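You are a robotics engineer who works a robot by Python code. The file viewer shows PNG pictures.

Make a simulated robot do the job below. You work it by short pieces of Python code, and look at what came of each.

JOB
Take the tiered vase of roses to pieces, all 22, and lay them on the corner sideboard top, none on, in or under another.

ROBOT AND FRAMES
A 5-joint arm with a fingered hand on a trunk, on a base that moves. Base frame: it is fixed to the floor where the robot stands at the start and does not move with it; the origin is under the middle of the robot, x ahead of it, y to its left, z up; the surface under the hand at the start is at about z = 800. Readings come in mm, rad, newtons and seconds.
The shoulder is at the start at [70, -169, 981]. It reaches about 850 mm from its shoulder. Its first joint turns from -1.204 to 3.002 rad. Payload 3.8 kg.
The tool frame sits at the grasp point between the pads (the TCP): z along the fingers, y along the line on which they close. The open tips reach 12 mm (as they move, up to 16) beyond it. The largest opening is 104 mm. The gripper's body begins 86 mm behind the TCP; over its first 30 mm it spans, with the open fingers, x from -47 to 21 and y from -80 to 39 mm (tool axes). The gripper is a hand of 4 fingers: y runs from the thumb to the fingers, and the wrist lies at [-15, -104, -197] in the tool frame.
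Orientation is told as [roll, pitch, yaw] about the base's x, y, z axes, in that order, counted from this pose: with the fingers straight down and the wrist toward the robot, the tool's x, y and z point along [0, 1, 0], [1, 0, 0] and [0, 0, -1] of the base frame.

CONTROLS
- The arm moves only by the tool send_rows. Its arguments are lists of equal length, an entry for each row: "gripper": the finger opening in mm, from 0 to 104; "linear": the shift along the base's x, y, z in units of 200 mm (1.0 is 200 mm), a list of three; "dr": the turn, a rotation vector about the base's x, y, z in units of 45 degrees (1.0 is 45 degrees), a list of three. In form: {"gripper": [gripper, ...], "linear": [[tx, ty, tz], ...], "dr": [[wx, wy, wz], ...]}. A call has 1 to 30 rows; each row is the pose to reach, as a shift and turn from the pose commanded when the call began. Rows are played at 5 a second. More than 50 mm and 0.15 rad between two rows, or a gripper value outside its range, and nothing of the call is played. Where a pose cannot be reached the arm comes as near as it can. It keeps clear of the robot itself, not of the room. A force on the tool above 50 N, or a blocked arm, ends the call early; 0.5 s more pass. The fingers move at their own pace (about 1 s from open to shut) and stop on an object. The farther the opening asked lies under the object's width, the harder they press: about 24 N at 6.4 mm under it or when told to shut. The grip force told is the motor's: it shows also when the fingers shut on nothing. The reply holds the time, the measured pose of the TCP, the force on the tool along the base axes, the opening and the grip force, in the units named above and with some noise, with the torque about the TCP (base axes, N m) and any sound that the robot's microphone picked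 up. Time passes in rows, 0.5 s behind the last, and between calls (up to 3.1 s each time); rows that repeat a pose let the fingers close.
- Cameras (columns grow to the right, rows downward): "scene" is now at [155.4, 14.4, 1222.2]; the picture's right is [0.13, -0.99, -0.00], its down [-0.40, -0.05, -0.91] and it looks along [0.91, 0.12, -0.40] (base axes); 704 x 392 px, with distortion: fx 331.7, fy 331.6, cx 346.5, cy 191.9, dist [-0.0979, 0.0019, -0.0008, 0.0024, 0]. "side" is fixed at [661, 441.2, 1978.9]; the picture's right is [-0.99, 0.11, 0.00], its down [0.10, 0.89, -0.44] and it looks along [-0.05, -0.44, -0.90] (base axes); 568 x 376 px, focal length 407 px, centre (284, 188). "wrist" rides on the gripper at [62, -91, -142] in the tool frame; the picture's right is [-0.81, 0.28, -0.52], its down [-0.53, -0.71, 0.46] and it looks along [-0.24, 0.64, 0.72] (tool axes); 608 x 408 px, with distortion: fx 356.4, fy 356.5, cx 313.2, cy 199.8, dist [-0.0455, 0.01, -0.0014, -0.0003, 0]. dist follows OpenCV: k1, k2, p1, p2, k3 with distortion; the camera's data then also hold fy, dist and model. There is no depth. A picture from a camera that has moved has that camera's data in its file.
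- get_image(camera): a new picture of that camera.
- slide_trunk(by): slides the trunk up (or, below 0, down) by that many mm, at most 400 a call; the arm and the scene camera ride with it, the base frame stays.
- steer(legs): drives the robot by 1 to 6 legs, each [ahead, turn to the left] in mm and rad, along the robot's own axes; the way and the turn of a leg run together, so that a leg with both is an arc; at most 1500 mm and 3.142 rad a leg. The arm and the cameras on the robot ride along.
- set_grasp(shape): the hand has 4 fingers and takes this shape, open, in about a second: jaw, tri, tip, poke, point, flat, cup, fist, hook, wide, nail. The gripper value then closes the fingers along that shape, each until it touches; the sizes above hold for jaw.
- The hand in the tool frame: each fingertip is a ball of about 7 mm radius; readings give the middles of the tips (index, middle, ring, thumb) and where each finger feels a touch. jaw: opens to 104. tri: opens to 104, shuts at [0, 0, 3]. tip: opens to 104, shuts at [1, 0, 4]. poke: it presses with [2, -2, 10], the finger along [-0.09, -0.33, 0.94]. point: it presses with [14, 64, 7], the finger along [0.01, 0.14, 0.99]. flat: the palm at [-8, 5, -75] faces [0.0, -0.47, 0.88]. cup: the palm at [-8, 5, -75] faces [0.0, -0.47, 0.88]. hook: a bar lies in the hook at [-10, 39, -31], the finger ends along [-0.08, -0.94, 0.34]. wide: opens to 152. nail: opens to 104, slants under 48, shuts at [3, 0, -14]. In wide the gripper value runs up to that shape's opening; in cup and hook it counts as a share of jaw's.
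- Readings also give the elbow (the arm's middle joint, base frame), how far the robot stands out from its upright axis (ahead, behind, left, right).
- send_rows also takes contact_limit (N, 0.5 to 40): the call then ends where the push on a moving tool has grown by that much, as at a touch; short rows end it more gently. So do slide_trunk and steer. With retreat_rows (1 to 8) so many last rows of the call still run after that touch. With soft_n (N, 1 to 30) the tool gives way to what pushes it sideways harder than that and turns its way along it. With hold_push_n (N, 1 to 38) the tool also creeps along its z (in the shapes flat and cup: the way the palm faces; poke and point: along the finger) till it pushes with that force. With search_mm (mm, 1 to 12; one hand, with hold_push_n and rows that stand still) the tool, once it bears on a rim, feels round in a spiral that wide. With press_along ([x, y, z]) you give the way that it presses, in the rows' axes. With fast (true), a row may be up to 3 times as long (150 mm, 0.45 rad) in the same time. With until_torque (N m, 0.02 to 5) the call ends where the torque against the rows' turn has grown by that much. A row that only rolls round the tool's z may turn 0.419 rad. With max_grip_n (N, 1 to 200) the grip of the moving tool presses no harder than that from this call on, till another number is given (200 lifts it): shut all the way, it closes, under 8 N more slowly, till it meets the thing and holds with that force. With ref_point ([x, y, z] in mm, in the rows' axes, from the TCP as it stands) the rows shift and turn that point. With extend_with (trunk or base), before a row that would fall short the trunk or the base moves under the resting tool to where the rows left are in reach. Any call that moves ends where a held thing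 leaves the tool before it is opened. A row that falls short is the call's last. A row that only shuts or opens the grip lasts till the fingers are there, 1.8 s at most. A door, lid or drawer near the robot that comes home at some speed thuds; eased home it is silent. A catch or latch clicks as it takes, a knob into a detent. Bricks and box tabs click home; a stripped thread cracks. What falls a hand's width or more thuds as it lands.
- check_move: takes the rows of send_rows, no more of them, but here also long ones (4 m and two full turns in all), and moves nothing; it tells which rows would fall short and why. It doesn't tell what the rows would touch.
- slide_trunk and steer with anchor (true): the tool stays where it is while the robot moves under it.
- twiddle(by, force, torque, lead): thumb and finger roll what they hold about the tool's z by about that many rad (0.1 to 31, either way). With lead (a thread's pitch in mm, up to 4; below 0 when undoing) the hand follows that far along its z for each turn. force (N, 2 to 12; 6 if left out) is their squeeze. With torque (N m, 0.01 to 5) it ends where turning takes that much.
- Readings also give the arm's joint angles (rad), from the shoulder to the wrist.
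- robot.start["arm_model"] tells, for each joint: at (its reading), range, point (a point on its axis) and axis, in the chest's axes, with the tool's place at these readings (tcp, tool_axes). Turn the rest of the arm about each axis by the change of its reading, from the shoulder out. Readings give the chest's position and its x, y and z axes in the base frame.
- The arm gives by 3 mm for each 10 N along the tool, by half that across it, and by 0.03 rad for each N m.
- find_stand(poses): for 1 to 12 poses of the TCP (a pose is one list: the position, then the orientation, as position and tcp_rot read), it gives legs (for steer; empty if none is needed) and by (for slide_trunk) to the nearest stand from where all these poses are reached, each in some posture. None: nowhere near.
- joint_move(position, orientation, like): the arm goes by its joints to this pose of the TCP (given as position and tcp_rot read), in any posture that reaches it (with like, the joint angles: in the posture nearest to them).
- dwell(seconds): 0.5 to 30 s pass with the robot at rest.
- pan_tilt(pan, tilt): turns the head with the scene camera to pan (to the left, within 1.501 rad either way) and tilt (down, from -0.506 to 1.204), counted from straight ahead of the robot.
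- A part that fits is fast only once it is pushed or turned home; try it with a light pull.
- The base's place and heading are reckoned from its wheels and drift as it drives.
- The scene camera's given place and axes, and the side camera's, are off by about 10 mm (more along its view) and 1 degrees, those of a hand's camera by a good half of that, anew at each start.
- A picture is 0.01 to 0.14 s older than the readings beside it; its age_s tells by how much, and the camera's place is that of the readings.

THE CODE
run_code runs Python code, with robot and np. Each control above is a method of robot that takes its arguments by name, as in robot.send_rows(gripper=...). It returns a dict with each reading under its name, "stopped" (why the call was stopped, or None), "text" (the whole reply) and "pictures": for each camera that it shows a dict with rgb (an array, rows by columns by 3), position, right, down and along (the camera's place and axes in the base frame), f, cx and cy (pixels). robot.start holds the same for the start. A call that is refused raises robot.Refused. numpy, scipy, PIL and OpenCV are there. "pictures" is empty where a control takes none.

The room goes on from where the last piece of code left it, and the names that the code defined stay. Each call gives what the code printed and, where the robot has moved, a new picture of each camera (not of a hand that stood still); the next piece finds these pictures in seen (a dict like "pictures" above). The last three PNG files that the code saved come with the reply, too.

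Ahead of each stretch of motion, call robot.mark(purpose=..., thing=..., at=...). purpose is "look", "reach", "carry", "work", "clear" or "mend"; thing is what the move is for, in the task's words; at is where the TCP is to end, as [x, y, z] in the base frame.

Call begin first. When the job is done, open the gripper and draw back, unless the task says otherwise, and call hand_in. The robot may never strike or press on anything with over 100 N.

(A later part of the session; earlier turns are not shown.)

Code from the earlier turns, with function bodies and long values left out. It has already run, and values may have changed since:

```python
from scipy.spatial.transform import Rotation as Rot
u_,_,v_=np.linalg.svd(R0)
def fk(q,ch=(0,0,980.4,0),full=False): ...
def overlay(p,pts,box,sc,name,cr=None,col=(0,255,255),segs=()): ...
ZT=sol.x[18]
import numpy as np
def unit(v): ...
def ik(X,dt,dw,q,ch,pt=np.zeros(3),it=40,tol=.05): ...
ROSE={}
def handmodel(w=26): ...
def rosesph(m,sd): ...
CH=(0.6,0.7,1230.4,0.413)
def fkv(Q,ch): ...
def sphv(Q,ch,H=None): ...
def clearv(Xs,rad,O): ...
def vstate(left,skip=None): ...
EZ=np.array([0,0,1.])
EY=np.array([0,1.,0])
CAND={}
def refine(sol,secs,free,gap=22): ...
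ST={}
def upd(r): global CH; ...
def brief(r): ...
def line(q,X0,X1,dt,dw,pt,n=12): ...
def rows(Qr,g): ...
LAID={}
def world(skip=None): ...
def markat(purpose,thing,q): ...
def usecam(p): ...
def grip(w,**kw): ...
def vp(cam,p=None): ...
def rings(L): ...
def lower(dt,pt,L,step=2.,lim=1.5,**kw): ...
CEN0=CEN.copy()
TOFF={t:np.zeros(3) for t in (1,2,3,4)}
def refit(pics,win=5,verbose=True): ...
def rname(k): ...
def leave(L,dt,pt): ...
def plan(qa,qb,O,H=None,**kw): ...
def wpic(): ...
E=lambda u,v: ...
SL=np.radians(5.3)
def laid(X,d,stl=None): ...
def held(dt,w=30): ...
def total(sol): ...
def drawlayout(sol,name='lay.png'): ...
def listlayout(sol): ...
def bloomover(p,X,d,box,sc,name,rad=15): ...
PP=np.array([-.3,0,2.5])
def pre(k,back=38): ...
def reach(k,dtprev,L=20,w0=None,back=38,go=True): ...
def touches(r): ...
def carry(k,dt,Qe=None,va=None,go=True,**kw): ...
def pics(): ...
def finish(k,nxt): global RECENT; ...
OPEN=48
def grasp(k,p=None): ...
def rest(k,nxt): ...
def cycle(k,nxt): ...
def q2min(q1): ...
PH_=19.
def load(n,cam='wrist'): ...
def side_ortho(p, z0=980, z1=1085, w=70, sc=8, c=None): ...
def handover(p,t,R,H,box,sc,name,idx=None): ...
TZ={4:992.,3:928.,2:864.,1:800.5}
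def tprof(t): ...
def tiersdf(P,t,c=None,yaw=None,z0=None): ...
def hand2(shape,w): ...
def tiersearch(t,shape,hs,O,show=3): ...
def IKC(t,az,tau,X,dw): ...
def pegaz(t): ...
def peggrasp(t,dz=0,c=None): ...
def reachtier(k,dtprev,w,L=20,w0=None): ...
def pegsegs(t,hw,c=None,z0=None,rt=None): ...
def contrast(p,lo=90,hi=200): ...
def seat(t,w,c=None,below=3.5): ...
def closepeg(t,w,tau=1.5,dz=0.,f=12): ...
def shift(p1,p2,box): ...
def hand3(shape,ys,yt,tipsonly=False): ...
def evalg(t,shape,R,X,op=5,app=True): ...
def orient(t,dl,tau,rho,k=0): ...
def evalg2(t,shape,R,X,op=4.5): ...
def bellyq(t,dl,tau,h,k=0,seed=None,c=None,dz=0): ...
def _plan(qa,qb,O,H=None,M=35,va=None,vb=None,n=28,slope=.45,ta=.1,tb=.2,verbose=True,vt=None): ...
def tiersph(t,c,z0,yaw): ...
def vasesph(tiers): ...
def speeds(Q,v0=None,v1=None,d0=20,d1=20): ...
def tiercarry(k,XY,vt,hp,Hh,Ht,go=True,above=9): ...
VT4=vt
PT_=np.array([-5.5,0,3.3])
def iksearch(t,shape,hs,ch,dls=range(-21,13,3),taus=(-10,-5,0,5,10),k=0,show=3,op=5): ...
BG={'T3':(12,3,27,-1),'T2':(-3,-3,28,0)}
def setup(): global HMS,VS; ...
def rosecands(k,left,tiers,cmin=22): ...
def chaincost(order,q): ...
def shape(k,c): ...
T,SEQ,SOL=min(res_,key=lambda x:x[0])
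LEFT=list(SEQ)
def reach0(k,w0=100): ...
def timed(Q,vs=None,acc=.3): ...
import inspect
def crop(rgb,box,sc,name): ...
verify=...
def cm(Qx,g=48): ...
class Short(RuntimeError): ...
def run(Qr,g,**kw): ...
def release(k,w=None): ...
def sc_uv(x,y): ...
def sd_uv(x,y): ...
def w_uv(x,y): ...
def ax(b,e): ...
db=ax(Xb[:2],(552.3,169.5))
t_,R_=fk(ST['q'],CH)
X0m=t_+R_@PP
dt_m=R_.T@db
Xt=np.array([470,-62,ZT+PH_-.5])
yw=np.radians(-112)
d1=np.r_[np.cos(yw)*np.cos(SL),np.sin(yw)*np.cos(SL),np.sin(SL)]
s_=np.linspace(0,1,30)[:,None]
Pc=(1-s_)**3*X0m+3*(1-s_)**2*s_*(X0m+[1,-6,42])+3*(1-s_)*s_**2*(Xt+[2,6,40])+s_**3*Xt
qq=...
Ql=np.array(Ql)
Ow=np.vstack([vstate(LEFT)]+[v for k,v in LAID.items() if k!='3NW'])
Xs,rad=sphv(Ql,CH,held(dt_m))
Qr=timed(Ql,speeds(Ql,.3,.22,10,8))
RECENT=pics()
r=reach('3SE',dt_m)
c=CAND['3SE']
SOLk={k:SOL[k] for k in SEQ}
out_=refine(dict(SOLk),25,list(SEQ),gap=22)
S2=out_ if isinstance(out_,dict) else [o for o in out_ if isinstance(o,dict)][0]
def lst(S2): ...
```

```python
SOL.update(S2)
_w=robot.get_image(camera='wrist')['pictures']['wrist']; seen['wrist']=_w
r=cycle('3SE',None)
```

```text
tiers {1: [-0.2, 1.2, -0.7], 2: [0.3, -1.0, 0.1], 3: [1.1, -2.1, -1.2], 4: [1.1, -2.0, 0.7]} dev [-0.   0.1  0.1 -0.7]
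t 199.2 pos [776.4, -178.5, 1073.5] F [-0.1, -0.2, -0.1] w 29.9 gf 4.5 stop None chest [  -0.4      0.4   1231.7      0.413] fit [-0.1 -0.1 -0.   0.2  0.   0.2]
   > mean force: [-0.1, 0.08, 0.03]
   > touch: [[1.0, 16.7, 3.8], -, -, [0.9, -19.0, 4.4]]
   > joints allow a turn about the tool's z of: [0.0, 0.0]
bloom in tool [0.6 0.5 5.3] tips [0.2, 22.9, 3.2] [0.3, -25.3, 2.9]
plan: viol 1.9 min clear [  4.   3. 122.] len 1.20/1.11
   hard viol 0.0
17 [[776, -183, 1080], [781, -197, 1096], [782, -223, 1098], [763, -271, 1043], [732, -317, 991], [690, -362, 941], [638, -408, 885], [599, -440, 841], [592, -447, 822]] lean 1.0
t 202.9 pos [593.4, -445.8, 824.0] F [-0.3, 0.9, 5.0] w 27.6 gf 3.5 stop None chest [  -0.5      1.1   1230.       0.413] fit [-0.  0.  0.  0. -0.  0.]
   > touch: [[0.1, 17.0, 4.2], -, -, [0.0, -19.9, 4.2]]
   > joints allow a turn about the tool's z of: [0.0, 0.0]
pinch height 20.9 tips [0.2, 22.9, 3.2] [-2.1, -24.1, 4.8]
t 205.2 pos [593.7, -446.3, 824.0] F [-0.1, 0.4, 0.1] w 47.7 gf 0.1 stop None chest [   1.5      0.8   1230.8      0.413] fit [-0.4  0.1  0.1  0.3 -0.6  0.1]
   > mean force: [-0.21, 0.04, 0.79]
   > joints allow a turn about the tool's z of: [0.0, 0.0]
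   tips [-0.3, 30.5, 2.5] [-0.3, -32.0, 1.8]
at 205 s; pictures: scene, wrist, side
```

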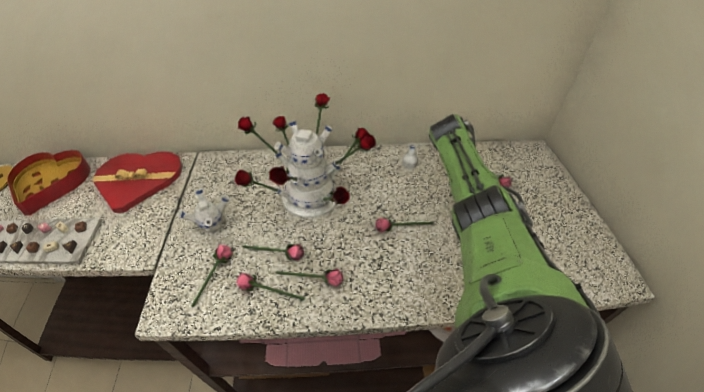

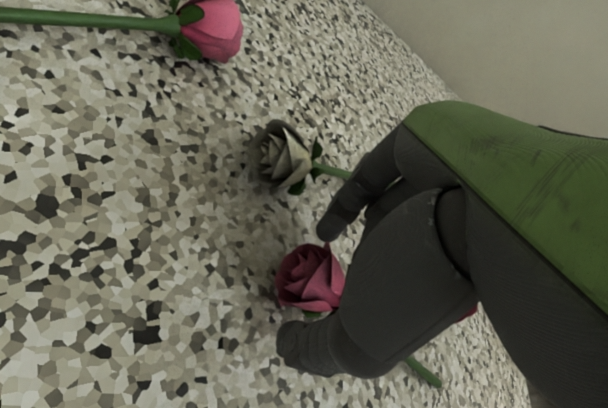

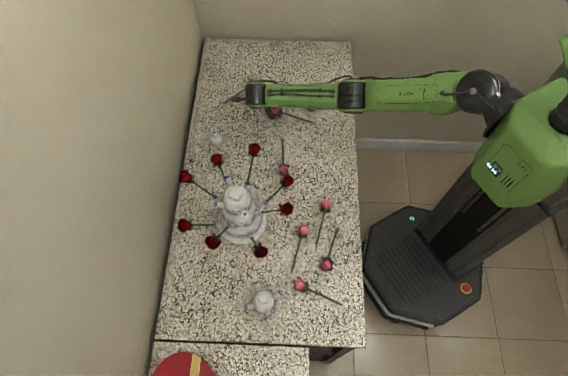

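```python
print(BG,VT4,TOFF)
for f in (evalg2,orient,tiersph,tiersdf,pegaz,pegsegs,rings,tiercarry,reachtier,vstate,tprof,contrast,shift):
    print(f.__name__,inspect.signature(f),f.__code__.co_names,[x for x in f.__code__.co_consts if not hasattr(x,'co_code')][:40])
dl,tau,h,kk=BG['T3']
qg3,X3,y3=bellyq(3,dl,tau,h,kk,seed=CAND['T3']['G'][0]['q']); print(qg3,X3,y3,fk(qg3,CH)[1].round(2))
qa3,_,_=bellyq(3,dl,tau,h,kk,seed=qg3,dz=68); print(qa3,fk(qa3,CH)[1].round(2))
print(LEFT,SEQ)
```

```text
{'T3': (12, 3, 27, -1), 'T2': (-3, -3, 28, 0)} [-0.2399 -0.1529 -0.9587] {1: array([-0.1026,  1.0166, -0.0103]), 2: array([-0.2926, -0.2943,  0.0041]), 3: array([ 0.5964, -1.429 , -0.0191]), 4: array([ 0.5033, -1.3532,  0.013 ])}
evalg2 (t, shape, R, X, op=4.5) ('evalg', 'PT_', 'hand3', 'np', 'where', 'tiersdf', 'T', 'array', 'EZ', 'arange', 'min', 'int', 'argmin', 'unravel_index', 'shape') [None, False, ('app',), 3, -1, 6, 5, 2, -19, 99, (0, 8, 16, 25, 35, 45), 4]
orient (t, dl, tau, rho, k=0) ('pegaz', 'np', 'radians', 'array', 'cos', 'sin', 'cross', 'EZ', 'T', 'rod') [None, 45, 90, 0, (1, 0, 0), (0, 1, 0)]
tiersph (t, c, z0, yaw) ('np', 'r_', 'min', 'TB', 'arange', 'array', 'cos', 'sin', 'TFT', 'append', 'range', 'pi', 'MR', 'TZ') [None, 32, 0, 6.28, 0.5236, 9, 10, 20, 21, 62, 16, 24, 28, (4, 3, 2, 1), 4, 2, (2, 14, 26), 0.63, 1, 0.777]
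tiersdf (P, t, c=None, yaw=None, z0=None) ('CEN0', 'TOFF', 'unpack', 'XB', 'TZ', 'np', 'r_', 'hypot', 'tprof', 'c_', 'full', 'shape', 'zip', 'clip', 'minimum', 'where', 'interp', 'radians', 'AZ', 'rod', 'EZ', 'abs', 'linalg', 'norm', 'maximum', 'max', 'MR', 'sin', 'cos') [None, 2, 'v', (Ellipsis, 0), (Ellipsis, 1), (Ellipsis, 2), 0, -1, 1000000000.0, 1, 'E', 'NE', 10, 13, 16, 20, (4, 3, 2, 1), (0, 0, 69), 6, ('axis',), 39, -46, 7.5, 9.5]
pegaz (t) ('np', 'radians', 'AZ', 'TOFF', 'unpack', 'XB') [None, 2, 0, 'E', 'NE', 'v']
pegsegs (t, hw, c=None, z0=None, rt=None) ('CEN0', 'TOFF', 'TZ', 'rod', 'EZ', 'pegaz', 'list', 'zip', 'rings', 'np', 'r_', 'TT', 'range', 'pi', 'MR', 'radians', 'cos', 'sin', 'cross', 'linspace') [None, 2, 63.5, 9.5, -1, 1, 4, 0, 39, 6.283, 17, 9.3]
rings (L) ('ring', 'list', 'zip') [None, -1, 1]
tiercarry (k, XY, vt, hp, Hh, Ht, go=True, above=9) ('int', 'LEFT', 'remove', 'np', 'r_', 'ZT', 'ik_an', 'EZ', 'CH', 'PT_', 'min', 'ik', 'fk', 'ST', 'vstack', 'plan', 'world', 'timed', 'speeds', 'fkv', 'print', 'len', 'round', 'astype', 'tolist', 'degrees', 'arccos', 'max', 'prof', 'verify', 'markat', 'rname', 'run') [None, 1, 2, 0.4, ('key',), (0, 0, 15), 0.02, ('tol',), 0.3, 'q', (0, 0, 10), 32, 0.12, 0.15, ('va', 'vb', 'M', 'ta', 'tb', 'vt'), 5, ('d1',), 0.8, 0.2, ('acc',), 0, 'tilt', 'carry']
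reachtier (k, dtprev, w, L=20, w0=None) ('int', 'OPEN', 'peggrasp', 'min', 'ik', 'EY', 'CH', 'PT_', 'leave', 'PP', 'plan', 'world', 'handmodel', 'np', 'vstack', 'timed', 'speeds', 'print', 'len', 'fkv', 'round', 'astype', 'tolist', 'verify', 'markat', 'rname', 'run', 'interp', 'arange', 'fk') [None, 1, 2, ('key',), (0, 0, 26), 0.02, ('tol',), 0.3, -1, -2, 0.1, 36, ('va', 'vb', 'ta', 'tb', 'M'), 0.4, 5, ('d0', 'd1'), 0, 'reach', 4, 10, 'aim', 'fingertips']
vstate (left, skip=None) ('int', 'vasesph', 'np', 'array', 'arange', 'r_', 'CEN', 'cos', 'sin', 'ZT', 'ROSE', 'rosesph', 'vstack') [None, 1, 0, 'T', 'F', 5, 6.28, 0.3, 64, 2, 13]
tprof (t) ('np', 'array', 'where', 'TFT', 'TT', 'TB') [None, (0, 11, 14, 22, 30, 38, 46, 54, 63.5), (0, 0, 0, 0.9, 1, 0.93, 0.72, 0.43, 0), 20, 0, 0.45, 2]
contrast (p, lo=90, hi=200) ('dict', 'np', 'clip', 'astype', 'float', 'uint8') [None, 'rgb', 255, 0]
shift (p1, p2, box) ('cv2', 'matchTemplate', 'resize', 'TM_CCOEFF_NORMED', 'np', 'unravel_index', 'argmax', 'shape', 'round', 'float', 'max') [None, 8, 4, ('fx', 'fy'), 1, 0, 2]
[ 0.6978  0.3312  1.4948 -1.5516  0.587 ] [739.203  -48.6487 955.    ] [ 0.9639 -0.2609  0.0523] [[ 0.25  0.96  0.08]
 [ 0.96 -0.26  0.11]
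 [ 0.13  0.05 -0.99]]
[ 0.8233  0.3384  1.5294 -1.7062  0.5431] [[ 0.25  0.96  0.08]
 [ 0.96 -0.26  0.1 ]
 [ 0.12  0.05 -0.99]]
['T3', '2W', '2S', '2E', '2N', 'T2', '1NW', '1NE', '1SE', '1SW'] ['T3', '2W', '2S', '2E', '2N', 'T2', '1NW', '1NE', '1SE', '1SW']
at 205 s; pictures: none, as the robot has not moved
```

```python
Hj=hand3('jaw',[59]*3,60)
Xs,rad=sphv(qa3[None],CH,Hj); print([x.min().round(1) for x in clearv(Xs,rad,world())])
Ql=leave(20,ST['dt'],PP)
Q,v=plan(Ql[-1],qa3,world(),handmodel(80),va=Ql[-1]-Ql[-2],vb=qg3-qa3,ta=.1,tb=.1,M=36)
Qf=np.vstack([Ql[:-1],Q]); Qr=timed(Qf,speeds(Qf,.4,None,15,5)); print(np.c_[Qr.round(2),fkv(Qr,CH)[0].round(0)]); verify(Qr,OPEN,v)
markat('reach',rname('T3'),qg3)
r=run(Qr,np.interp(np.arange(len(Qr)),[0,3,9],[OPEN,OPEN,95]))
r=robot.set_grasp(shape='jaw'); upd(r); brief(r); print(r['fingertips'])
WP=wpic(); usecam(WP); RECENT=pics(); pe=refit(RECENT+[('wrist',WP)])
overlay(contrast(vp('wrist',WP),40,210),[],(150,180,520,408),3,'w.png',segs=pegsegs(3,14))
```

```text
[np.float64(24.5), np.float64(179.2), np.float64(141.2)]
plan: viol 2.3 min clear [ 19.  31. 123.] len 1.59/1.37
   hard viol 0.0
[[   0.63    0.82    0.71   -1.83    1.69  594.   -446.    832.  ]
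 [   0.63    0.83    0.78   -1.89    1.68  595.   -445.    852.  ]
 [   0.64    0.83    0.86   -1.94    1.64  612.   -431.    876.  ]
 [   0.68    0.81    0.94   -1.94    1.6   640.   -404.    897.  ]
 [   0.72    0.79    1.     -1.92    1.56  669.   -376.    918.  ]
 [   0.76    0.76    1.06   -1.9     1.52  696.   -346.    939.  ]
 [   0.8     0.72    1.12   -1.87    1.48  720.   -314.    961.  ]
 [   0.83    0.68    1.18   -1.85    1.42  739.   -279.    984.  ]
 [   0.85    0.64    1.24   -1.84    1.34  751.   -242.   1004.  ]
 [   0.87    0.6     1.3    -1.83    1.24  757.   -208.   1018.  ]
 [   0.87    0.55    1.35   -1.82    1.14  758.   -177.   1028.  ]
 [   0.88    0.51    1.39   -1.82    1.03  756.   -149.   1035.  ]
 [   0.88    0.47    1.43   -1.81    0.91  753.   -123.   1040.  ]
 [   0.87    0.43    1.47   -1.8     0.8   749.    -98.   1043.  ]
 [   0.87    0.39    1.5    -1.78    0.69  744.    -75.   1044.  ]
 [   0.86    0.36    1.52   -1.76    0.6   741.    -57.   1041.  ]
 [   0.84    0.34    1.53   -1.73    0.55  740.    -46.   1034.  ]
 [   0.82    0.34    1.53   -1.71    0.54  740.    -44.   1027.  ]]
t 209.3 pos [742.2, -43.7, 1022.9] F [0.0, -0.9, -0.1] w 95.5 gf 0.0 stop None chest [   1.5      0.9   1230.8      0.413] fit [-0.  -0.1 -0.   0.3  0.   0.2]
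   > joints allow a turn about the tool's z of: [0.0, 0.0]
t 210.2 pos [742.2, -43.8, 1022.8] F [0.4, -0.6, 0.1] w 96.0 gf 0.1 stop None chest [   1.5      0.9   1230.8      0.413] fit [-0.  -0.2 -0.   0.6  0.1  0.4]
[[5.6, 55.8, 3.8], [-11.7, 55.0, 3.6], [-27.0, 53.1, 1.5], [0.2, -59.3, 1.8]]
tiers {1: [-0.2, 0.7, -0.3], 2: [-0.1, 0.0, 0.4], 3: [0.8, -1.1, -0.9], 4: [0.7, -1.0, 0.9]} view err [[-0.2, 0.0, -0.1], [0.0, 0.3, -0.1], [0.4, 0.1, 0.0]] rms 0.22
seen [' 2N 1NW 1NE', ' 2E 1NE 1SW', ' 2E 2N 1NW 1NE']
at 211 s; pictures: scene, wrist, side, w.png
```

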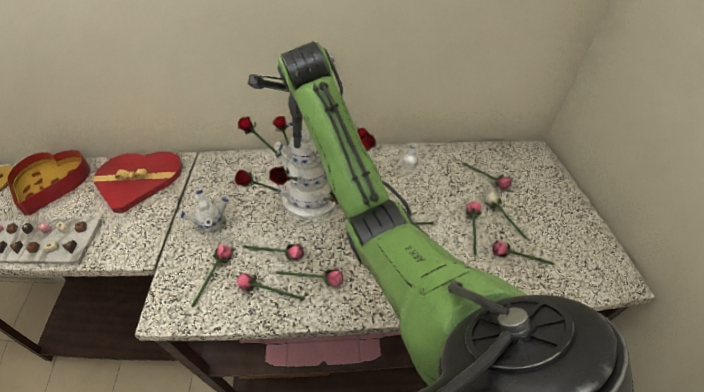

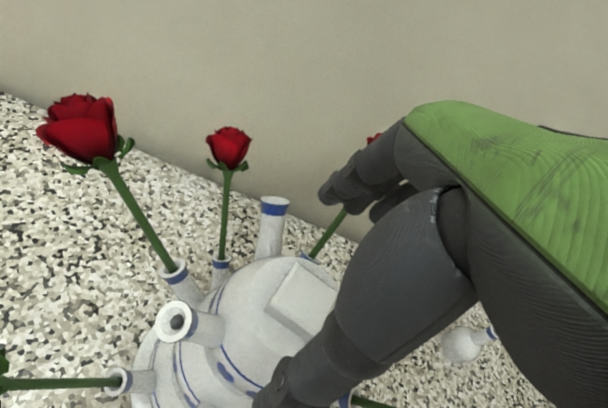

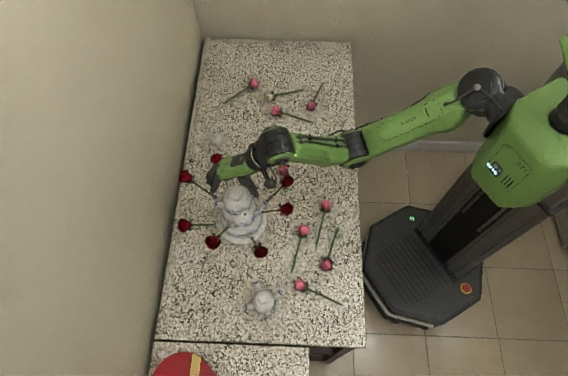

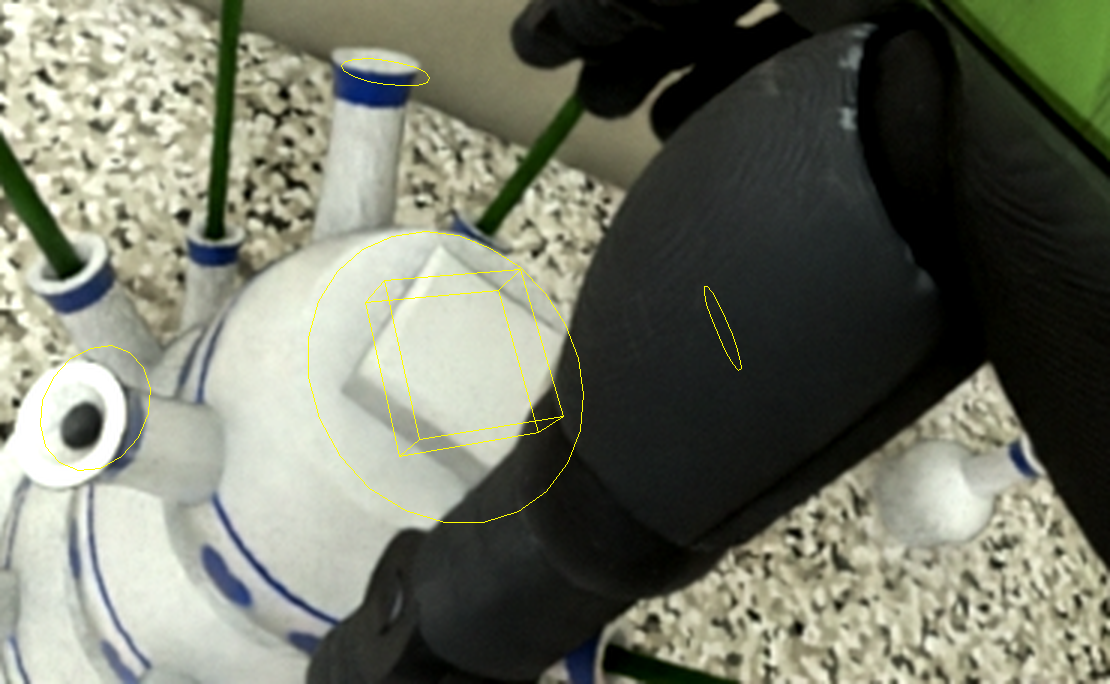

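```python
print(pe[-1])
qg3,X3,y3=bellyq(3,dl,tau,h,kk,seed=qg3); Rg3=fk(qg3,CH)[1]
print(evalg2(3,'jaw',Rg3,X3))
for w_ in (86,90,94,98):
    H_=hand3('jaw',[w_/2+7.8,w_/2+7,w_/2+5.5],w_/2+9.5); o=[]
    for dz in (60,50,40,30,20,10,5,0):
        qq,_,_=bellyq(3,dl,tau,h,kk,seed=qg3,dz=dz); t_,R_=fk(qq,CH); P_=t_+H_[:,:3]@R_.T
        s3=tiersdf(P_,3)-H_[:,3]; s2=tiersdf(P_,2)-H_[:,3]
        Or=np.vstack([rosesph(*ROSE[k]) if False else vstate([k])[-12:] for k in ('2E','2W','2N','2S')])
        j=np.argmin(s3); o.append('%.1f(%d)/%.0f'%(s3[j],j,s2.min()))
    print(w_,o)
print(len(H_)); print(H_.round(0).astype(int).tolist())
```

```text
[0.3549 0.1346 0.0329]
(np.float64(2.2966686221251873), 34, np.float64(3.0070295445135793), (np.int64(2), np.int64(1)), array([44.5, 45.5, 40. , 46. ]), array([ 0.0763, -0.1471, -0.0618, -0.1471]))
86 ['17.4(0)/70', '10.4(0)/61', '6.9(0)/51', '4.7(0)/41', '3.3(0)/32', '2.6(1)/23', '2.2(2)/18', '1.9(2)/14']
90 ['17.6(0)/70', '10.4(0)/60', '6.7(0)/50', '5.3(0)/41', '4.3(0)/31', '3.5(2)/22', '2.9(2)/17', '2.7(3)/13']
94 ['17.9(0)/70', '10.7(0)/60', '6.6(0)/50', '6.0(0)/40', '5.0(1)/31', '4.1(2)/21', '3.6(2)/16', '3.2(3)/12']
98 ['18.3(0)/69', '11.1(0)/60', '6.8(0)/50', '6.8(0)/40', '5.8(1)/30', '4.7(2)/20', '4.5(2)/16', '3.7(3)/11']
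58
[[6, 57, 4, 7], [7, 55, -4, 7], [7, 53, -11, 7], [7, 51, -18, 8], [8, 49, -26, 8], [8, 47, -34, 8], [9, 45, -42, 8], [9, 38, -55, 9], [10, 32, -67, 10], [11, 25, -80, 10], [-11, 56, 4, 7], [-11, 55, -4, 7], [-11, 55, -11, 7], [-11, 54, -18, 8], [-11, 53, -26, 8], [-11, 52, -34, 8], [-11, 52, -42, 8], [-11, 44, -54, 9], [-11, 36, -67, 10], [-11, 28, -79, 10], [-28, 54, 0, 7], [-28, 53, -6, 7], [-29, 51, -12, 7], [-29, 49, -18, 8], [-30, 48, -26, 8], [-30, 46, -34, 8], [-30, 44, -42, 8], [-31, 38, -53, 9], [-32, 33, -63, 10], [-33, 27, -74, 10], [0, -58, 3, 8], [0, -57, -4, 8], [1, -55, -11, 9], [1, -53, -18, 9], [1, -52, -25, 10], [2, -50, -33, 10], [2, -48, -40, 11], [3, -43, -53, 12], [3, -38, -67, 14], [4, -33, -80, 15], [-30, 18, -85, 17], [-30, 0, -96, 17], [-30, -18, -106, 18], [-30, -37, -117, 18], [-30, -55, -128, 18], [-12, 18, -85, 17], [-12, 0, -96, 17], [-12, -18, -106, 18], [-12, -37, -117, 18], [-12, -55, -128, 18], [6, 18, -85, 17], [6, 0, -96, 17], [6, -18, -106, 18], [6, -37, -117, 18], [6, -55, -128, 18], [-15, -71, -153, 38], [-15, -104, -197, 52], [70, -100, -158, 26]]
at 211 s; pictures: none, as the robot has not moved
```

```python
ST['t']=ST['t']+pe[-1]; t_,R_=ST['t'],ST['R']; Xn=t_+R_@PT_; print(Xn,X3)
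Qd=[];qq=ST['q']
for a in np.linspace(0,1,15)[1:]:
    X_1=X3+np.r_[(Xn-X3)[:2]*max(0,1-3*a),(Xn-X3)[2]*(1-a)]
    qq,e=ik(X_1,EY,y3,qq,CH,PT_,tol=.02); assert e<.3; Qd.append(qq)
Qd=np.array(Qd); verify(Qd,94,0); markat('reach',rname('T3'),qg3)
r=robot.send_rows(**rows(Qd,np.interp(np.arange(14),[0,6,13],[96,96,93])),contact_limit=1.8); upd(r); brief(r); print(r['fingertips'],(ST['t']+ST['R']@PT_).round(1))
WP=wpic()
overlay(contrast(vp('wrist',WP),30,210),[],(100,60,560,408),2,'w.png',segs=pegsegs(3,14))
```

```text
[ 740.3804  -47.4457 1018.6992] [739.3829 -48.3163 955.    ]
t 216.0 pos [740.5, -44.5, 960.5] F [-0.2, -0.4, 0.5] w 91.7 gf 0.1 stop None chest [   1.5      1.    1230.8      0.413] fit [-0.  -0.2  0.   0.5  0.1  0.4]
   > joints allow a turn about the tool's z of: [0.0, 0.0]
[[5.5, 54.1, 4.0], [-10.7, 54.1, 4.0], [-27.4, 55.6, 0.1], [0.4, -54.0, 3.2]] [739.4 -49.4 956.5]
at 216 s; pictures: scene, wrist, side, w.png
```

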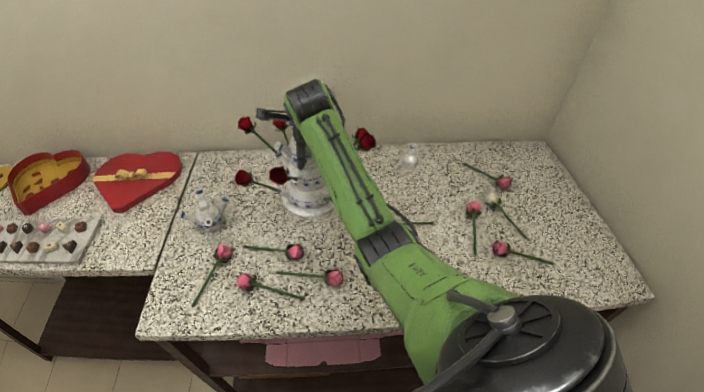

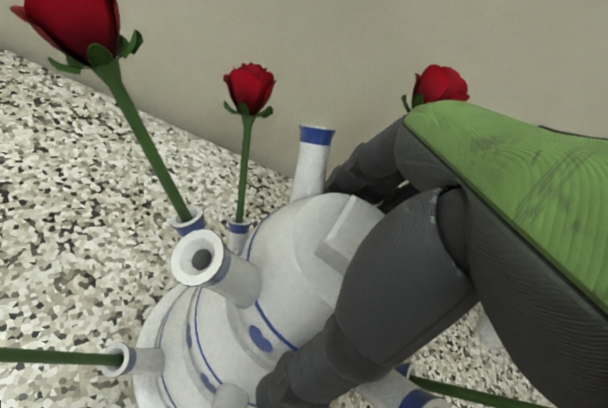

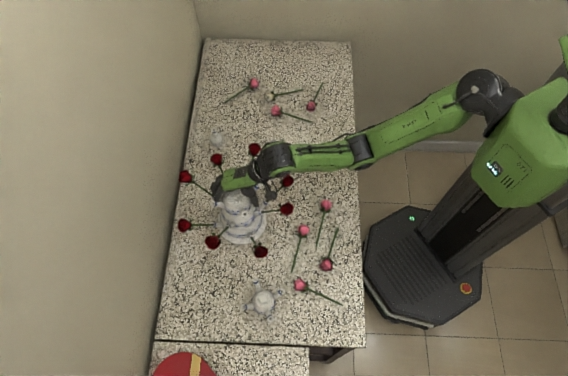

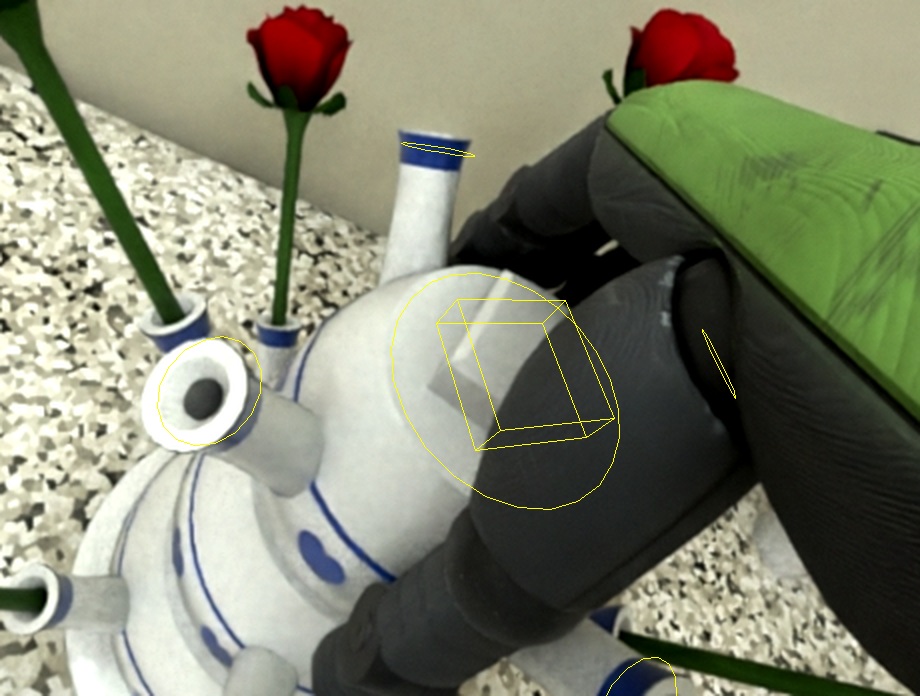

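```python
r=grip(0,max_grip_n=18); print(r['fingertips'],r['text'].split('torque:')[1].split('\n')[0]); P_g=wpic()
```

```text
t 217.8 pos [739.9, -45.3, 960.6] F [-0.2, -1.1, 1.9] w 76.1 gf 17.9 stop None chest [   1.1      0.8   1230.8      0.413] fit [-0.  -0.3  0.   0.7  0.2  0.6]
   > mean force: [-0.27, 0.16, 0.34]
   > touch: [[5.0, 39.0, 4.7], [-10.2, 40.4, 4.8], [-25.2, 34.8, 0.7], [-0.2, -41.6, 3.6]]
   > joints allow a turn about the tool's z of: [0.0, 0.0]
   tips [6.4, 43.4, 3.5] [-0.4, -46.3, 2.7]
[[6.4, 43.4, 3.5], [-10.4, 45.3, 4.1], [-27.6, 38.6, -0.1], [-0.4, -46.3, 2.7]]  [0.0, 0.07, 0.04]
at 218 s; pictures: scene, wrist, side
```

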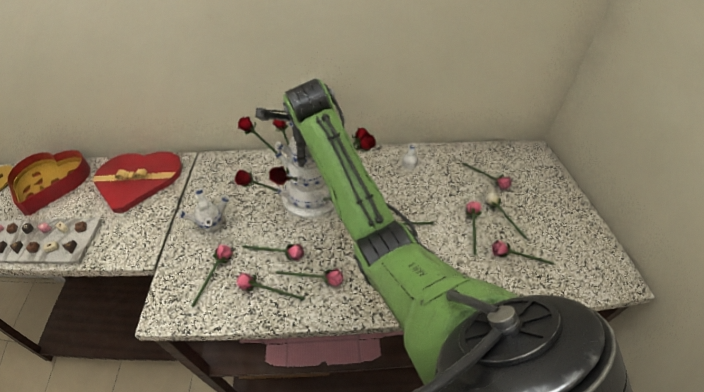

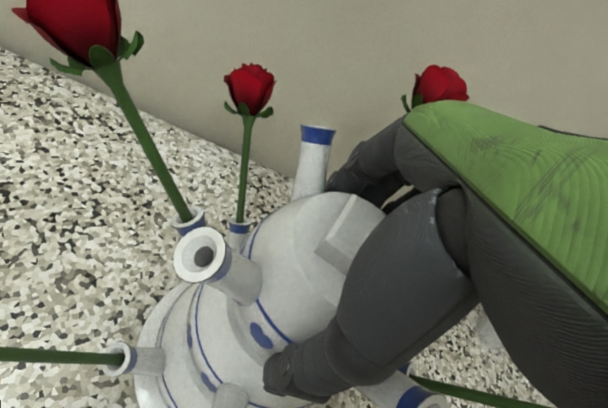

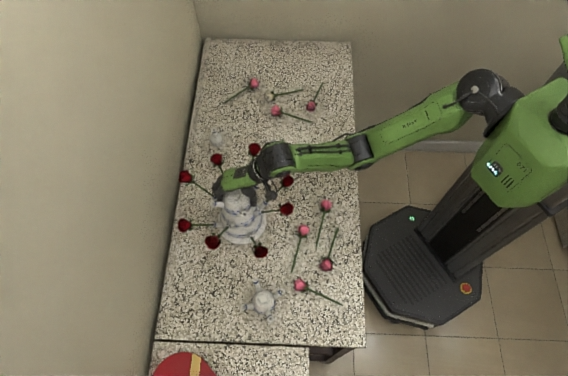

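```python
t_,R_=fk(ST['q'],CH); vt=R_.T@EZ; Xn=t_+R_@PT_; hp=Xn[2]-TZ[3]
sp=tiersph(3,CEN0+TOFF[3][:2],TZ[3],pegaz(3)); Ht=np.c_[(sp[:,:3]-t_)@R_,sp[:,3]]; Rgrip=R_.copy(); yaw_grip=pegaz(3)
Hh=hand3('jaw',[43.4,45.3,38.6],46.3)
Ql=line(ST['q'],Xn,Xn+[0,0,22],vt,EZ,PT_,12); print('yaw change',np.degrees(Rot.from_matrix(fk(Ql[-1],CH)[1]@R_.T).as_rotvec()).round(2),'hp',hp)
Qr=Ql[[1,3,5,8,11,11,11]]; markat('carry',rname('T3'),CAND['T3']['Q'][SOL['T3']])
r=run(Qr,0); print(r['fingertips']); P_l=wpic()
print(shift(P_g,P_l,(180,232,250,300)),shift(P_g,P_l,(290,118,340,160)),shift(P_g,P_l,(105,340,160,380)))
```

```text
yaw change [ 0.   0.  -0.2] hp 28.64034214545427
t 219.8 pos [740.7, -45.1, 980.8] F [-0.3, 0.4, -2.6] w 76.2 gf 18.0 stop None chest [   1.9      0.9   1230.8      0.413] fit [-0.  -0.3  0.   0.6  0.1  0.5]
   > mean force: [0.02, -0.04, -2.95]
   > touch: [[5.2, 38.2, 5.5], [-10.8, 39.6, 5.5], [-23.7, 35.1, 0.6], [-0.1, -40.6, 3.2]]
   > joints allow a turn about the tool's z of: [0.0, 0.0]
[[6.4, 43.4, 3.5], [-10.4, 45.3, 4.1], [-27.3, 38.9, 0.3], [-0.4, -46.3, 2.7]]
(np.float64(-2.25), np.float64(0.0), 0.9) (np.float64(-0.25), np.float64(0.5), 1.0) (np.float64(-2.25), np.float64(8.0), 0.91)
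at 220 s; pictures: scene, wrist, side
```

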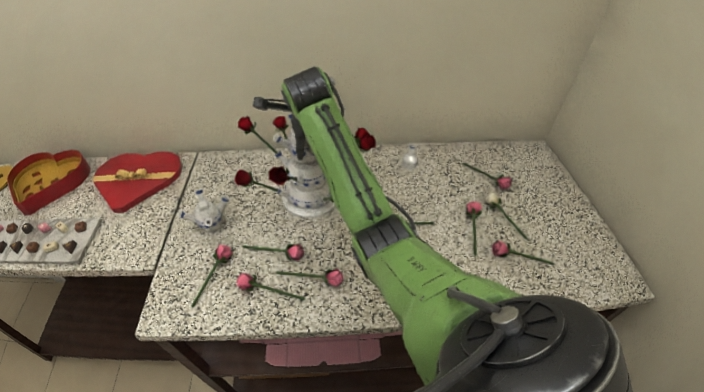

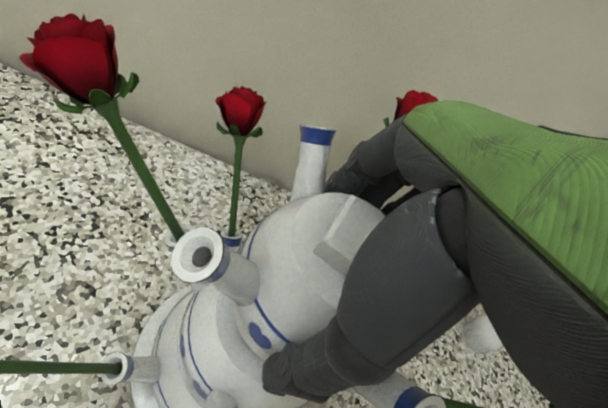

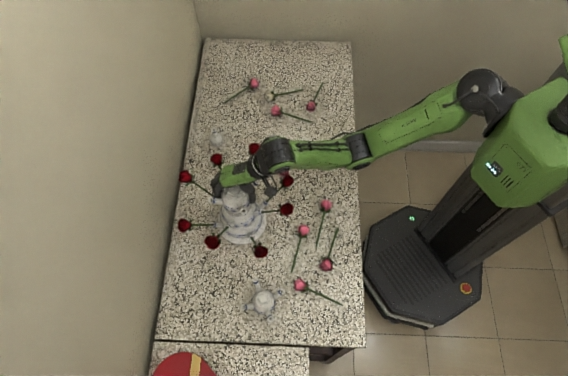

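```python
keepL=list(LEFT)
o_=tiercarry('T3',np.array([707.,-434.]),vt,hp,Hh,Ht,go=False); LEFT[:]=keepL
Qr=o_ if isinstance(o_,np.ndarray) else o_[0]
print(np.c_[Qr.round(2),fkv(Qr,CH)[0].round(0)])
```

```text
plan: viol 0.8 min clear [-2.  8. 76.] len 1.42/1.17
   hard viol 0.0
18 [ 0.56  0.8   0.87 -1.32  1.42] [[741, -47, 985], [751, -73, 1005], [766, -132, 1027], [774, -201, 1032], [770, -265, 1007], [758, -317, 962], [741, -366, 916], [722, -412, 874], [712, -432, 847]] tilt 1.0
obj [3, 12, 22, 39, 36, 31, 35, 31, 36, 50, 56, 43, 34, 44, 44, 45, 47, 47] sph [58, 67, 67, 84, 92, 92, 92, 65, 67, 89, 87, 61, 63, 66, 87, 87, 87, 87]
table [151, 160, 171, 182, 192, 198, 197, 189, 172, 151, 128, 104, 81, 59, 39, 24, 13, 8]
wall [141, 136, 126, 113, 100, 89, 81, 77, 76, 78, 82, 88, 95, 104, 112, 117, 119, 120]
[[   0.75    0.34    1.51   -1.62    0.57  741.    -47.    985.  ]
 [   0.76    0.36    1.5    -1.63    0.59  745.    -56.    994.  ]
 [   0.79    0.39    1.49   -1.65    0.61  751.    -73.   1005.  ]
 [   0.81    0.43    1.46   -1.66    0.65  759.    -99.   1017.  ]
 [   0.83    0.49    1.43   -1.66    0.7   766.   -132.   1027.  ]
 [   0.85    0.54    1.39   -1.66    0.75  771.   -166.   1033.  ]
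 [   0.84    0.59    1.35   -1.66    0.81  774.   -201.   1032.  ]
 [   0.83    0.64    1.31   -1.65    0.87  773.   -235.   1024.  ]
 [   0.8     0.68    1.27   -1.63    0.94  770.   -265.   1007.  ]
 [   0.76    0.71    1.22   -1.6     1.01  765.   -292.    986.  ]
 [   0.73    0.73    1.18   -1.57    1.09  758.   -317.    962.  ]
 [   0.69    0.75    1.13   -1.54    1.16  750.   -342.    939.  ]
 [   0.65    0.77    1.07   -1.51    1.24  741.   -366.    916.  ]
 [   0.62    0.79    1.01   -1.46    1.31  731.   -391.    893.  ]
 [   0.59    0.8     0.95   -1.42    1.37  722.   -412.    874.  ]
 [   0.58    0.81    0.91   -1.38    1.41  715.   -426.    858.  ]
 [   0.56    0.81    0.88   -1.34    1.42  712.   -432.    847.  ]
 [   0.56    0.8     0.87   -1.32    1.42  712.   -433.    842.  ]]
at 220 s; pictures: none, as the robot has not moved
```

```python
o_=tiercarry('T3',np.array([707.,-434.]),vt,hp,Hh,Ht)
print('bottom height',(ST['t']+ST['R']@PT_)[2]-ZT-hp)
assert len(touches(ST['r']))>=3 and (ST['t']+ST['R']@PT_)[2]-ZT-hp<15
r=lower(vt,PT_,16,lim=3.5); print('hp',hp)
```

```text
plan: viol 0.8 min clear [-2.  8. 76.] len 1.42/1.17
   hard viol 0.0
18 [ 0.56  0.8   0.87 -1.32  1.42] [[741, -47, 985], [751, -73, 1005], [766, -132, 1027], [774, -201, 1032], [770, -265, 1007], [758, -317, 962], [741, -366, 916], [722, -412, 874], [712, -432, 847]] tilt 1.0
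obj [3, 12, 22, 39, 36, 31, 35, 31, 36, 50, 56, 43, 34, 44, 44, 45, 47, 47] sph [58, 67, 67, 84, 92, 92, 92, 65, 67, 89, 87, 61, 63, 66, 87, 87, 87, 87]
table [151, 160, 171, 182, 192, 198, 197, 189, 172, 151, 128, 104, 81, 59, 39, 24, 13, 8]
wall [141, 136, 126, 113, 100, 89, 81, 77, 76, 78, 82, 88, 95, 104, 112, 117, 119, 120]
would fall short: row 14 (row 14: the arm can't take that pose from this posture; short by 11.0 mm and 0.035 rad; no clear posture reaches the last pose from here; with extend_with the robot looks for a place from which the rows are in reach)
fingertips at the last pose, as now bent (base frame): [[727.0, -472.0, 828.0], [711.0, -478.0, 826.0], [693.0, -475.0, 827.0], [702.0, -386.0, 823.0]]
Traceback (most recent call last):
  File "code129", line 1, in <module>
    o_=tiercarry('T3',np.array([707.,-434.]),vt,hp,Hh,Ht)
RuntimeError: check
at 220 s; pictures: scene, wrist, side
```

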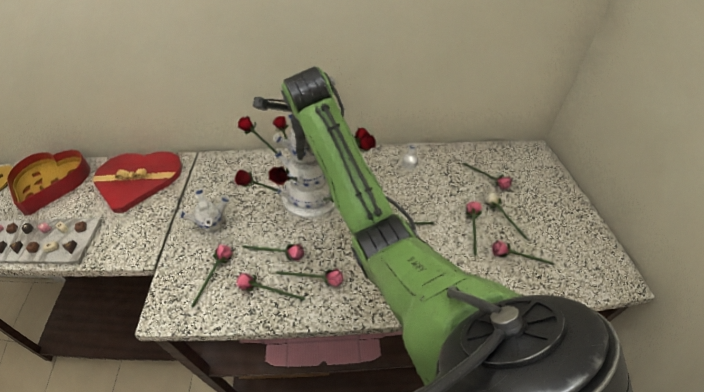

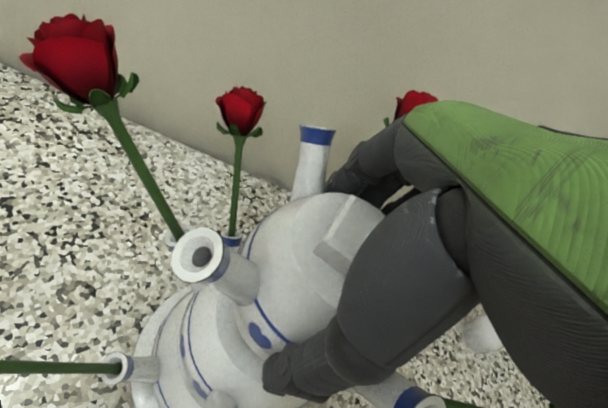

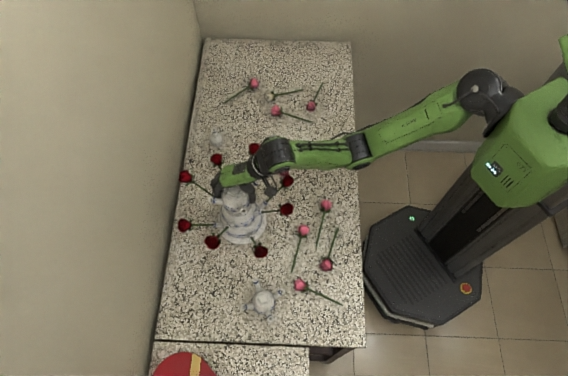

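```python
LEFT[:]=keepL
print(ST['r']['text'])
def normal(q):
    t,R,J=fk(q,CH,True)[:3] if False else (None,None,None)
    t0,R0=fk(q,CH); J=np.zeros((6,5))
    for i in range(5):
        dq=np.zeros(5); dq[i]=1e-5; t1,R1=fk(q+dq,CH); J[:3,i]=(t1-t0)/1e-5; J[3:,i]=Rot.from_matrix(R1@R0.T).as_rotvec()/1e-5
    n=np.linalg.svd(J.T)[2][-1]; return n/np.linalg.norm(n[3:])
def mkrow(t,R): return dict(gripper=[0.],linear=[((t-ST['t'])/200).tolist()],dr=[(Rot.from_matrix(R@ST['R'].T).as_rotvec()/(np.pi/4)).tolist()])
def okpose(t,R): return 'every row' in robot.check_move(**mkrow(t,R))['text']
for qq in (ST['q'],Qr[4],Qr[9],Qr[13],Qr[17]):
    n=normal(qq); t0,R0=fk(qq,CH)
    o=[okpose(t0,Rot.from_rotvec(n[3:]*d).as_matrix()@R0) for d in np.arange(-.04,.0401,.002)]
    print((n*[1000,1000,1000,1,1,1]).round(2),''.join(('|' if i==20 else '')+('#' if x else '.') for i,x in enumerate(o)))
```

```text
time: 219.8
position: [740.7, -45.1, 980.8]
tcp_rot: [0.123, -0.048, -0.264]
force: [-0.3, 0.4, -2.6]
mean force: [0.02, -0.04, -2.95]
torque: [0.02, -0.01, 0.03]
gripper_width: 76.2
gripper_force: 18.0
shape: jaw
fingertips: [[6.4, 43.4, 3.5], [-10.4, 45.3, 4.1], [-27.3, 38.9, 0.3], [-0.4, -46.3, 2.7]]
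touch: [[5.2, 38.2, 5.5], [-10.8, 39.6, 5.5], [-23.7, 35.1, 0.6], [-0.1, -40.6, 3.2]]
joint angles: [0.744, 0.333, 0.0, 1.501, 0.0, -1.604, 0.569]
elbow: [395.9, -130.7, 1012.9]
joints allow a turn about the tool's z of: [0.0, 0.0]
trunk travel left (down, up): [-683.0, 257.0]
robot x, y, heading: [-0.6, 0.1, 0.415]
stands out: [712.0, 272.0, 309.0, 410.0]
chest position: [1.9, 0.9, 1230.8]
chest axes: [[0.9159, 0.4013, -0.0004], [-0.4013, 0.9159, 0.0004], [0.0005, -0.0002, 1.0]]
head pan, tilt: [-0.621, 0.799]
[-0.19 -1.72  0.07  0.8   0.16  0.58] ..##################|#####################
[-0.74 -1.66 -0.1   0.81 -0.01  0.59] ....................|.....................
[-1.76 -1.29 -0.07  0.81 -0.26  0.53] ....................|.....................
[-2.38 -0.81  0.41  0.81 -0.37  0.46] ....................|.....................
[-2.61 -0.49  0.8   0.81 -0.39  0.44] ....................|.....................
at 220 s; pictures: scene, wrist, side
```

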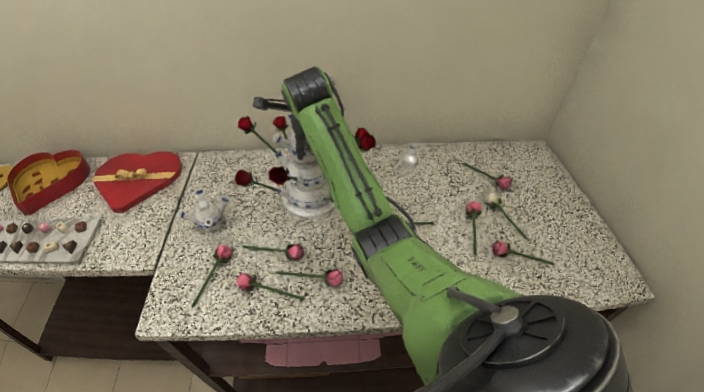

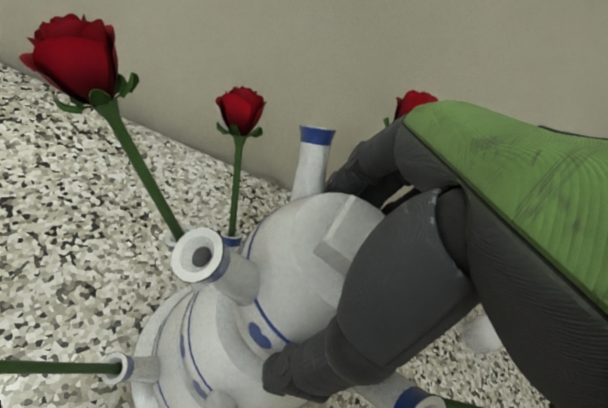

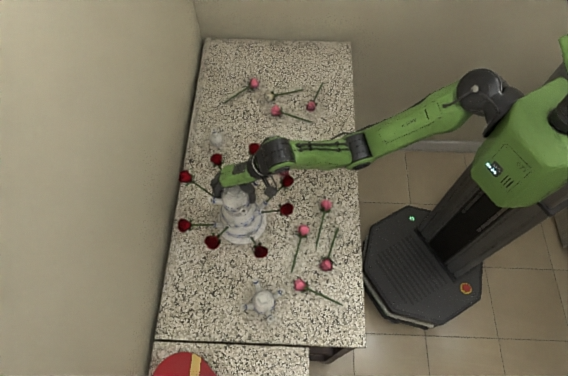

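```python
def chk(rw): return robot.check_move(**rw)['text'].split('\n')[0]
def pert(Qx,i,d):
    rw=rows(Qx,0); n=normal(Qx[i]); dr=np.array(rw['dr']); dr[i]=(Rot.from_rotvec(n[3:]*d)*Rot.from_rotvec(dr[i]*np.pi/4)).as_rotvec()/(np.pi/4); rw['dr']=dr.tolist(); return rw
for n_ in (13,14,15,18): print(n_,chk(rows(Qr[:n_],0))[:150])
for i in (5,9,12,13):
    o=['every row' in chk(pert(Qr[:i+1],i,d)) for d in np.arange(-.06,.0601,.004)]
    print(i,''.join(('|' if j==15 else '')+('#' if x else '.') for j,x in enumerate(o)))
Qd=np.stack([np.interp(np.linspace(0,17,27),np.arange(18),Qr[:,j]) for j in range(5)],1); print(chk(rows(Qd,0))[:150])
print(chk(rows(Qr[1::2],0))[:150])
```

```text
13 would fall short: row 1, 2, 3, 4, 5, 6, 7, 8, 9, 10, 11, 12, 13 (row 1: the arm can't take that pose from this posture; short by 6.0 mm and 1.833 rad;
14 would fall short: row 1, 2, 3, 4, 5, 6, 7, 8, 9, 10, 11, 12, 13, 14 (row 1: the arm can't take that pose from this posture; short by 6.0 mm and 1.833 
15 would fall short: row 1, 2, 3, 4, 5, 6, 7, 8, 9, 10, 11, 12, 13, 14, 15 (row 1: the arm can't take that pose from this posture; short by 6.0 mm and 1.
18 would fall short: row 1, 2, 3, 4, 5, 6, 7, 8, 9, 10, 11, 12, 13, 14, 15, 16, 17, 18 (row 1: the arm can't take that pose from this posture; short by 6
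5 ...............|................
9 ...............|................
12 ...............|................
13 ...............|................
would fall short: row 1, 2, 3, 4, 5, 6, 7, 8, 9, 10, 11, 12, 13, 14, 15, 16, 17, 18, 19, 20, 21, 22, 23, 24, 25, 26, 27 (row 1: the arm can't take tha
would fall short: row 1, 2, 3, 4, 5, 6, 7, 8, 9 (row 1: the arm can't take that pose from this posture; short by 19.0 mm and 1.798 rad; no clear postu
at 220 s; pictures: scene, wrist, side
```

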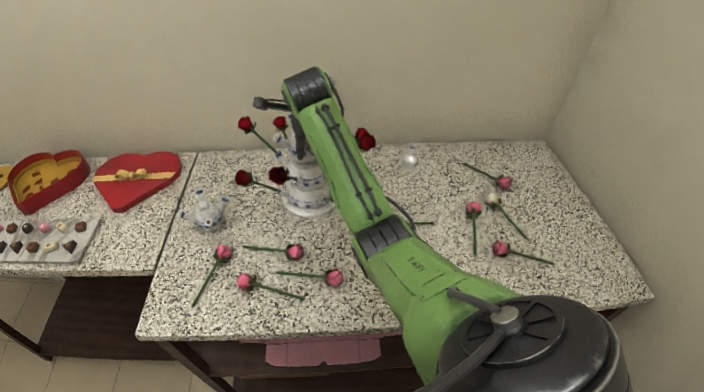

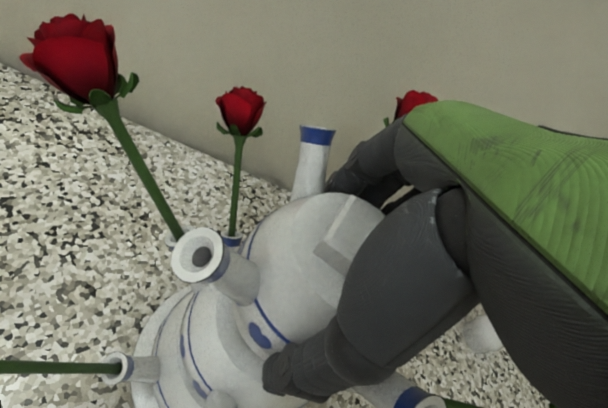

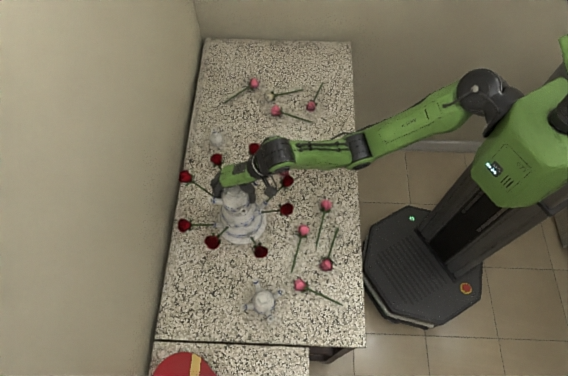

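```python
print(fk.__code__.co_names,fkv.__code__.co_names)
_A=np.array(robot.start['arm_model']['tool_axes']).T; _u,_s,_v=np.linalg.svd(_A); R0=_u@_v
print(R0.round(4),(u_@v_).round(4))
_t,_R=fk(ST['q'],CH); print(_t-ST['t'],Rot.from_matrix(_R@ST['R'].T).as_rotvec(), np.abs(fkv(ST['q'][None],CH)[1][0]-_R).max())
def probe():
    for n_ in (13,14,15,18): print(n_,chk(rows(Qr[:n_],0))[:150])
    for i in (5,9,12,13):
        o=['every row' in chk(pert(Qr[:i+1],i,d)) for d in np.arange(-.06,.0601,.004)]
        print(i,''.join(('|' if j==15 else '')+('#' if x else '.') for j,x in enumerate(o)))
    Qd=np.stack([np.interp(np.linspace(0,17,27),np.arange(18),Qr[:,j]) for j in range(5)],1); print(chk(rows(Qd,0))[:150])
    print(chk(rows(Qr[1::2],0))[:150])
probe()
```

```text
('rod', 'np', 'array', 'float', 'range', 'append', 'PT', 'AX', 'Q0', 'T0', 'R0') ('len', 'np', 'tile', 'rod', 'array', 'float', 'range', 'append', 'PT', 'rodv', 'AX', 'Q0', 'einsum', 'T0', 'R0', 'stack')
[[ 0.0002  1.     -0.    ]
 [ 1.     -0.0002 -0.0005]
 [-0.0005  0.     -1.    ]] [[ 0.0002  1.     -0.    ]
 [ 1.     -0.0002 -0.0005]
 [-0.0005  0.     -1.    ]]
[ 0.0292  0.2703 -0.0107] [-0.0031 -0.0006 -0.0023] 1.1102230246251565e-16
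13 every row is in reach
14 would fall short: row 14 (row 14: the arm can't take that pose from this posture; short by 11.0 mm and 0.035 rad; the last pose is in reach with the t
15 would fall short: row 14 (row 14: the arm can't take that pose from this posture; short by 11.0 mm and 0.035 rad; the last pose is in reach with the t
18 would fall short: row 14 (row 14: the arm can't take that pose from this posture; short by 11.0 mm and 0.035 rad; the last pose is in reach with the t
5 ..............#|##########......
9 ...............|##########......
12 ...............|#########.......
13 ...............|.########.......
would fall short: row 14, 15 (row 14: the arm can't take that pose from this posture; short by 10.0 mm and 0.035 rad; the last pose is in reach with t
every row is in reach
at 220 s; pictures: scene, wrist, side
```

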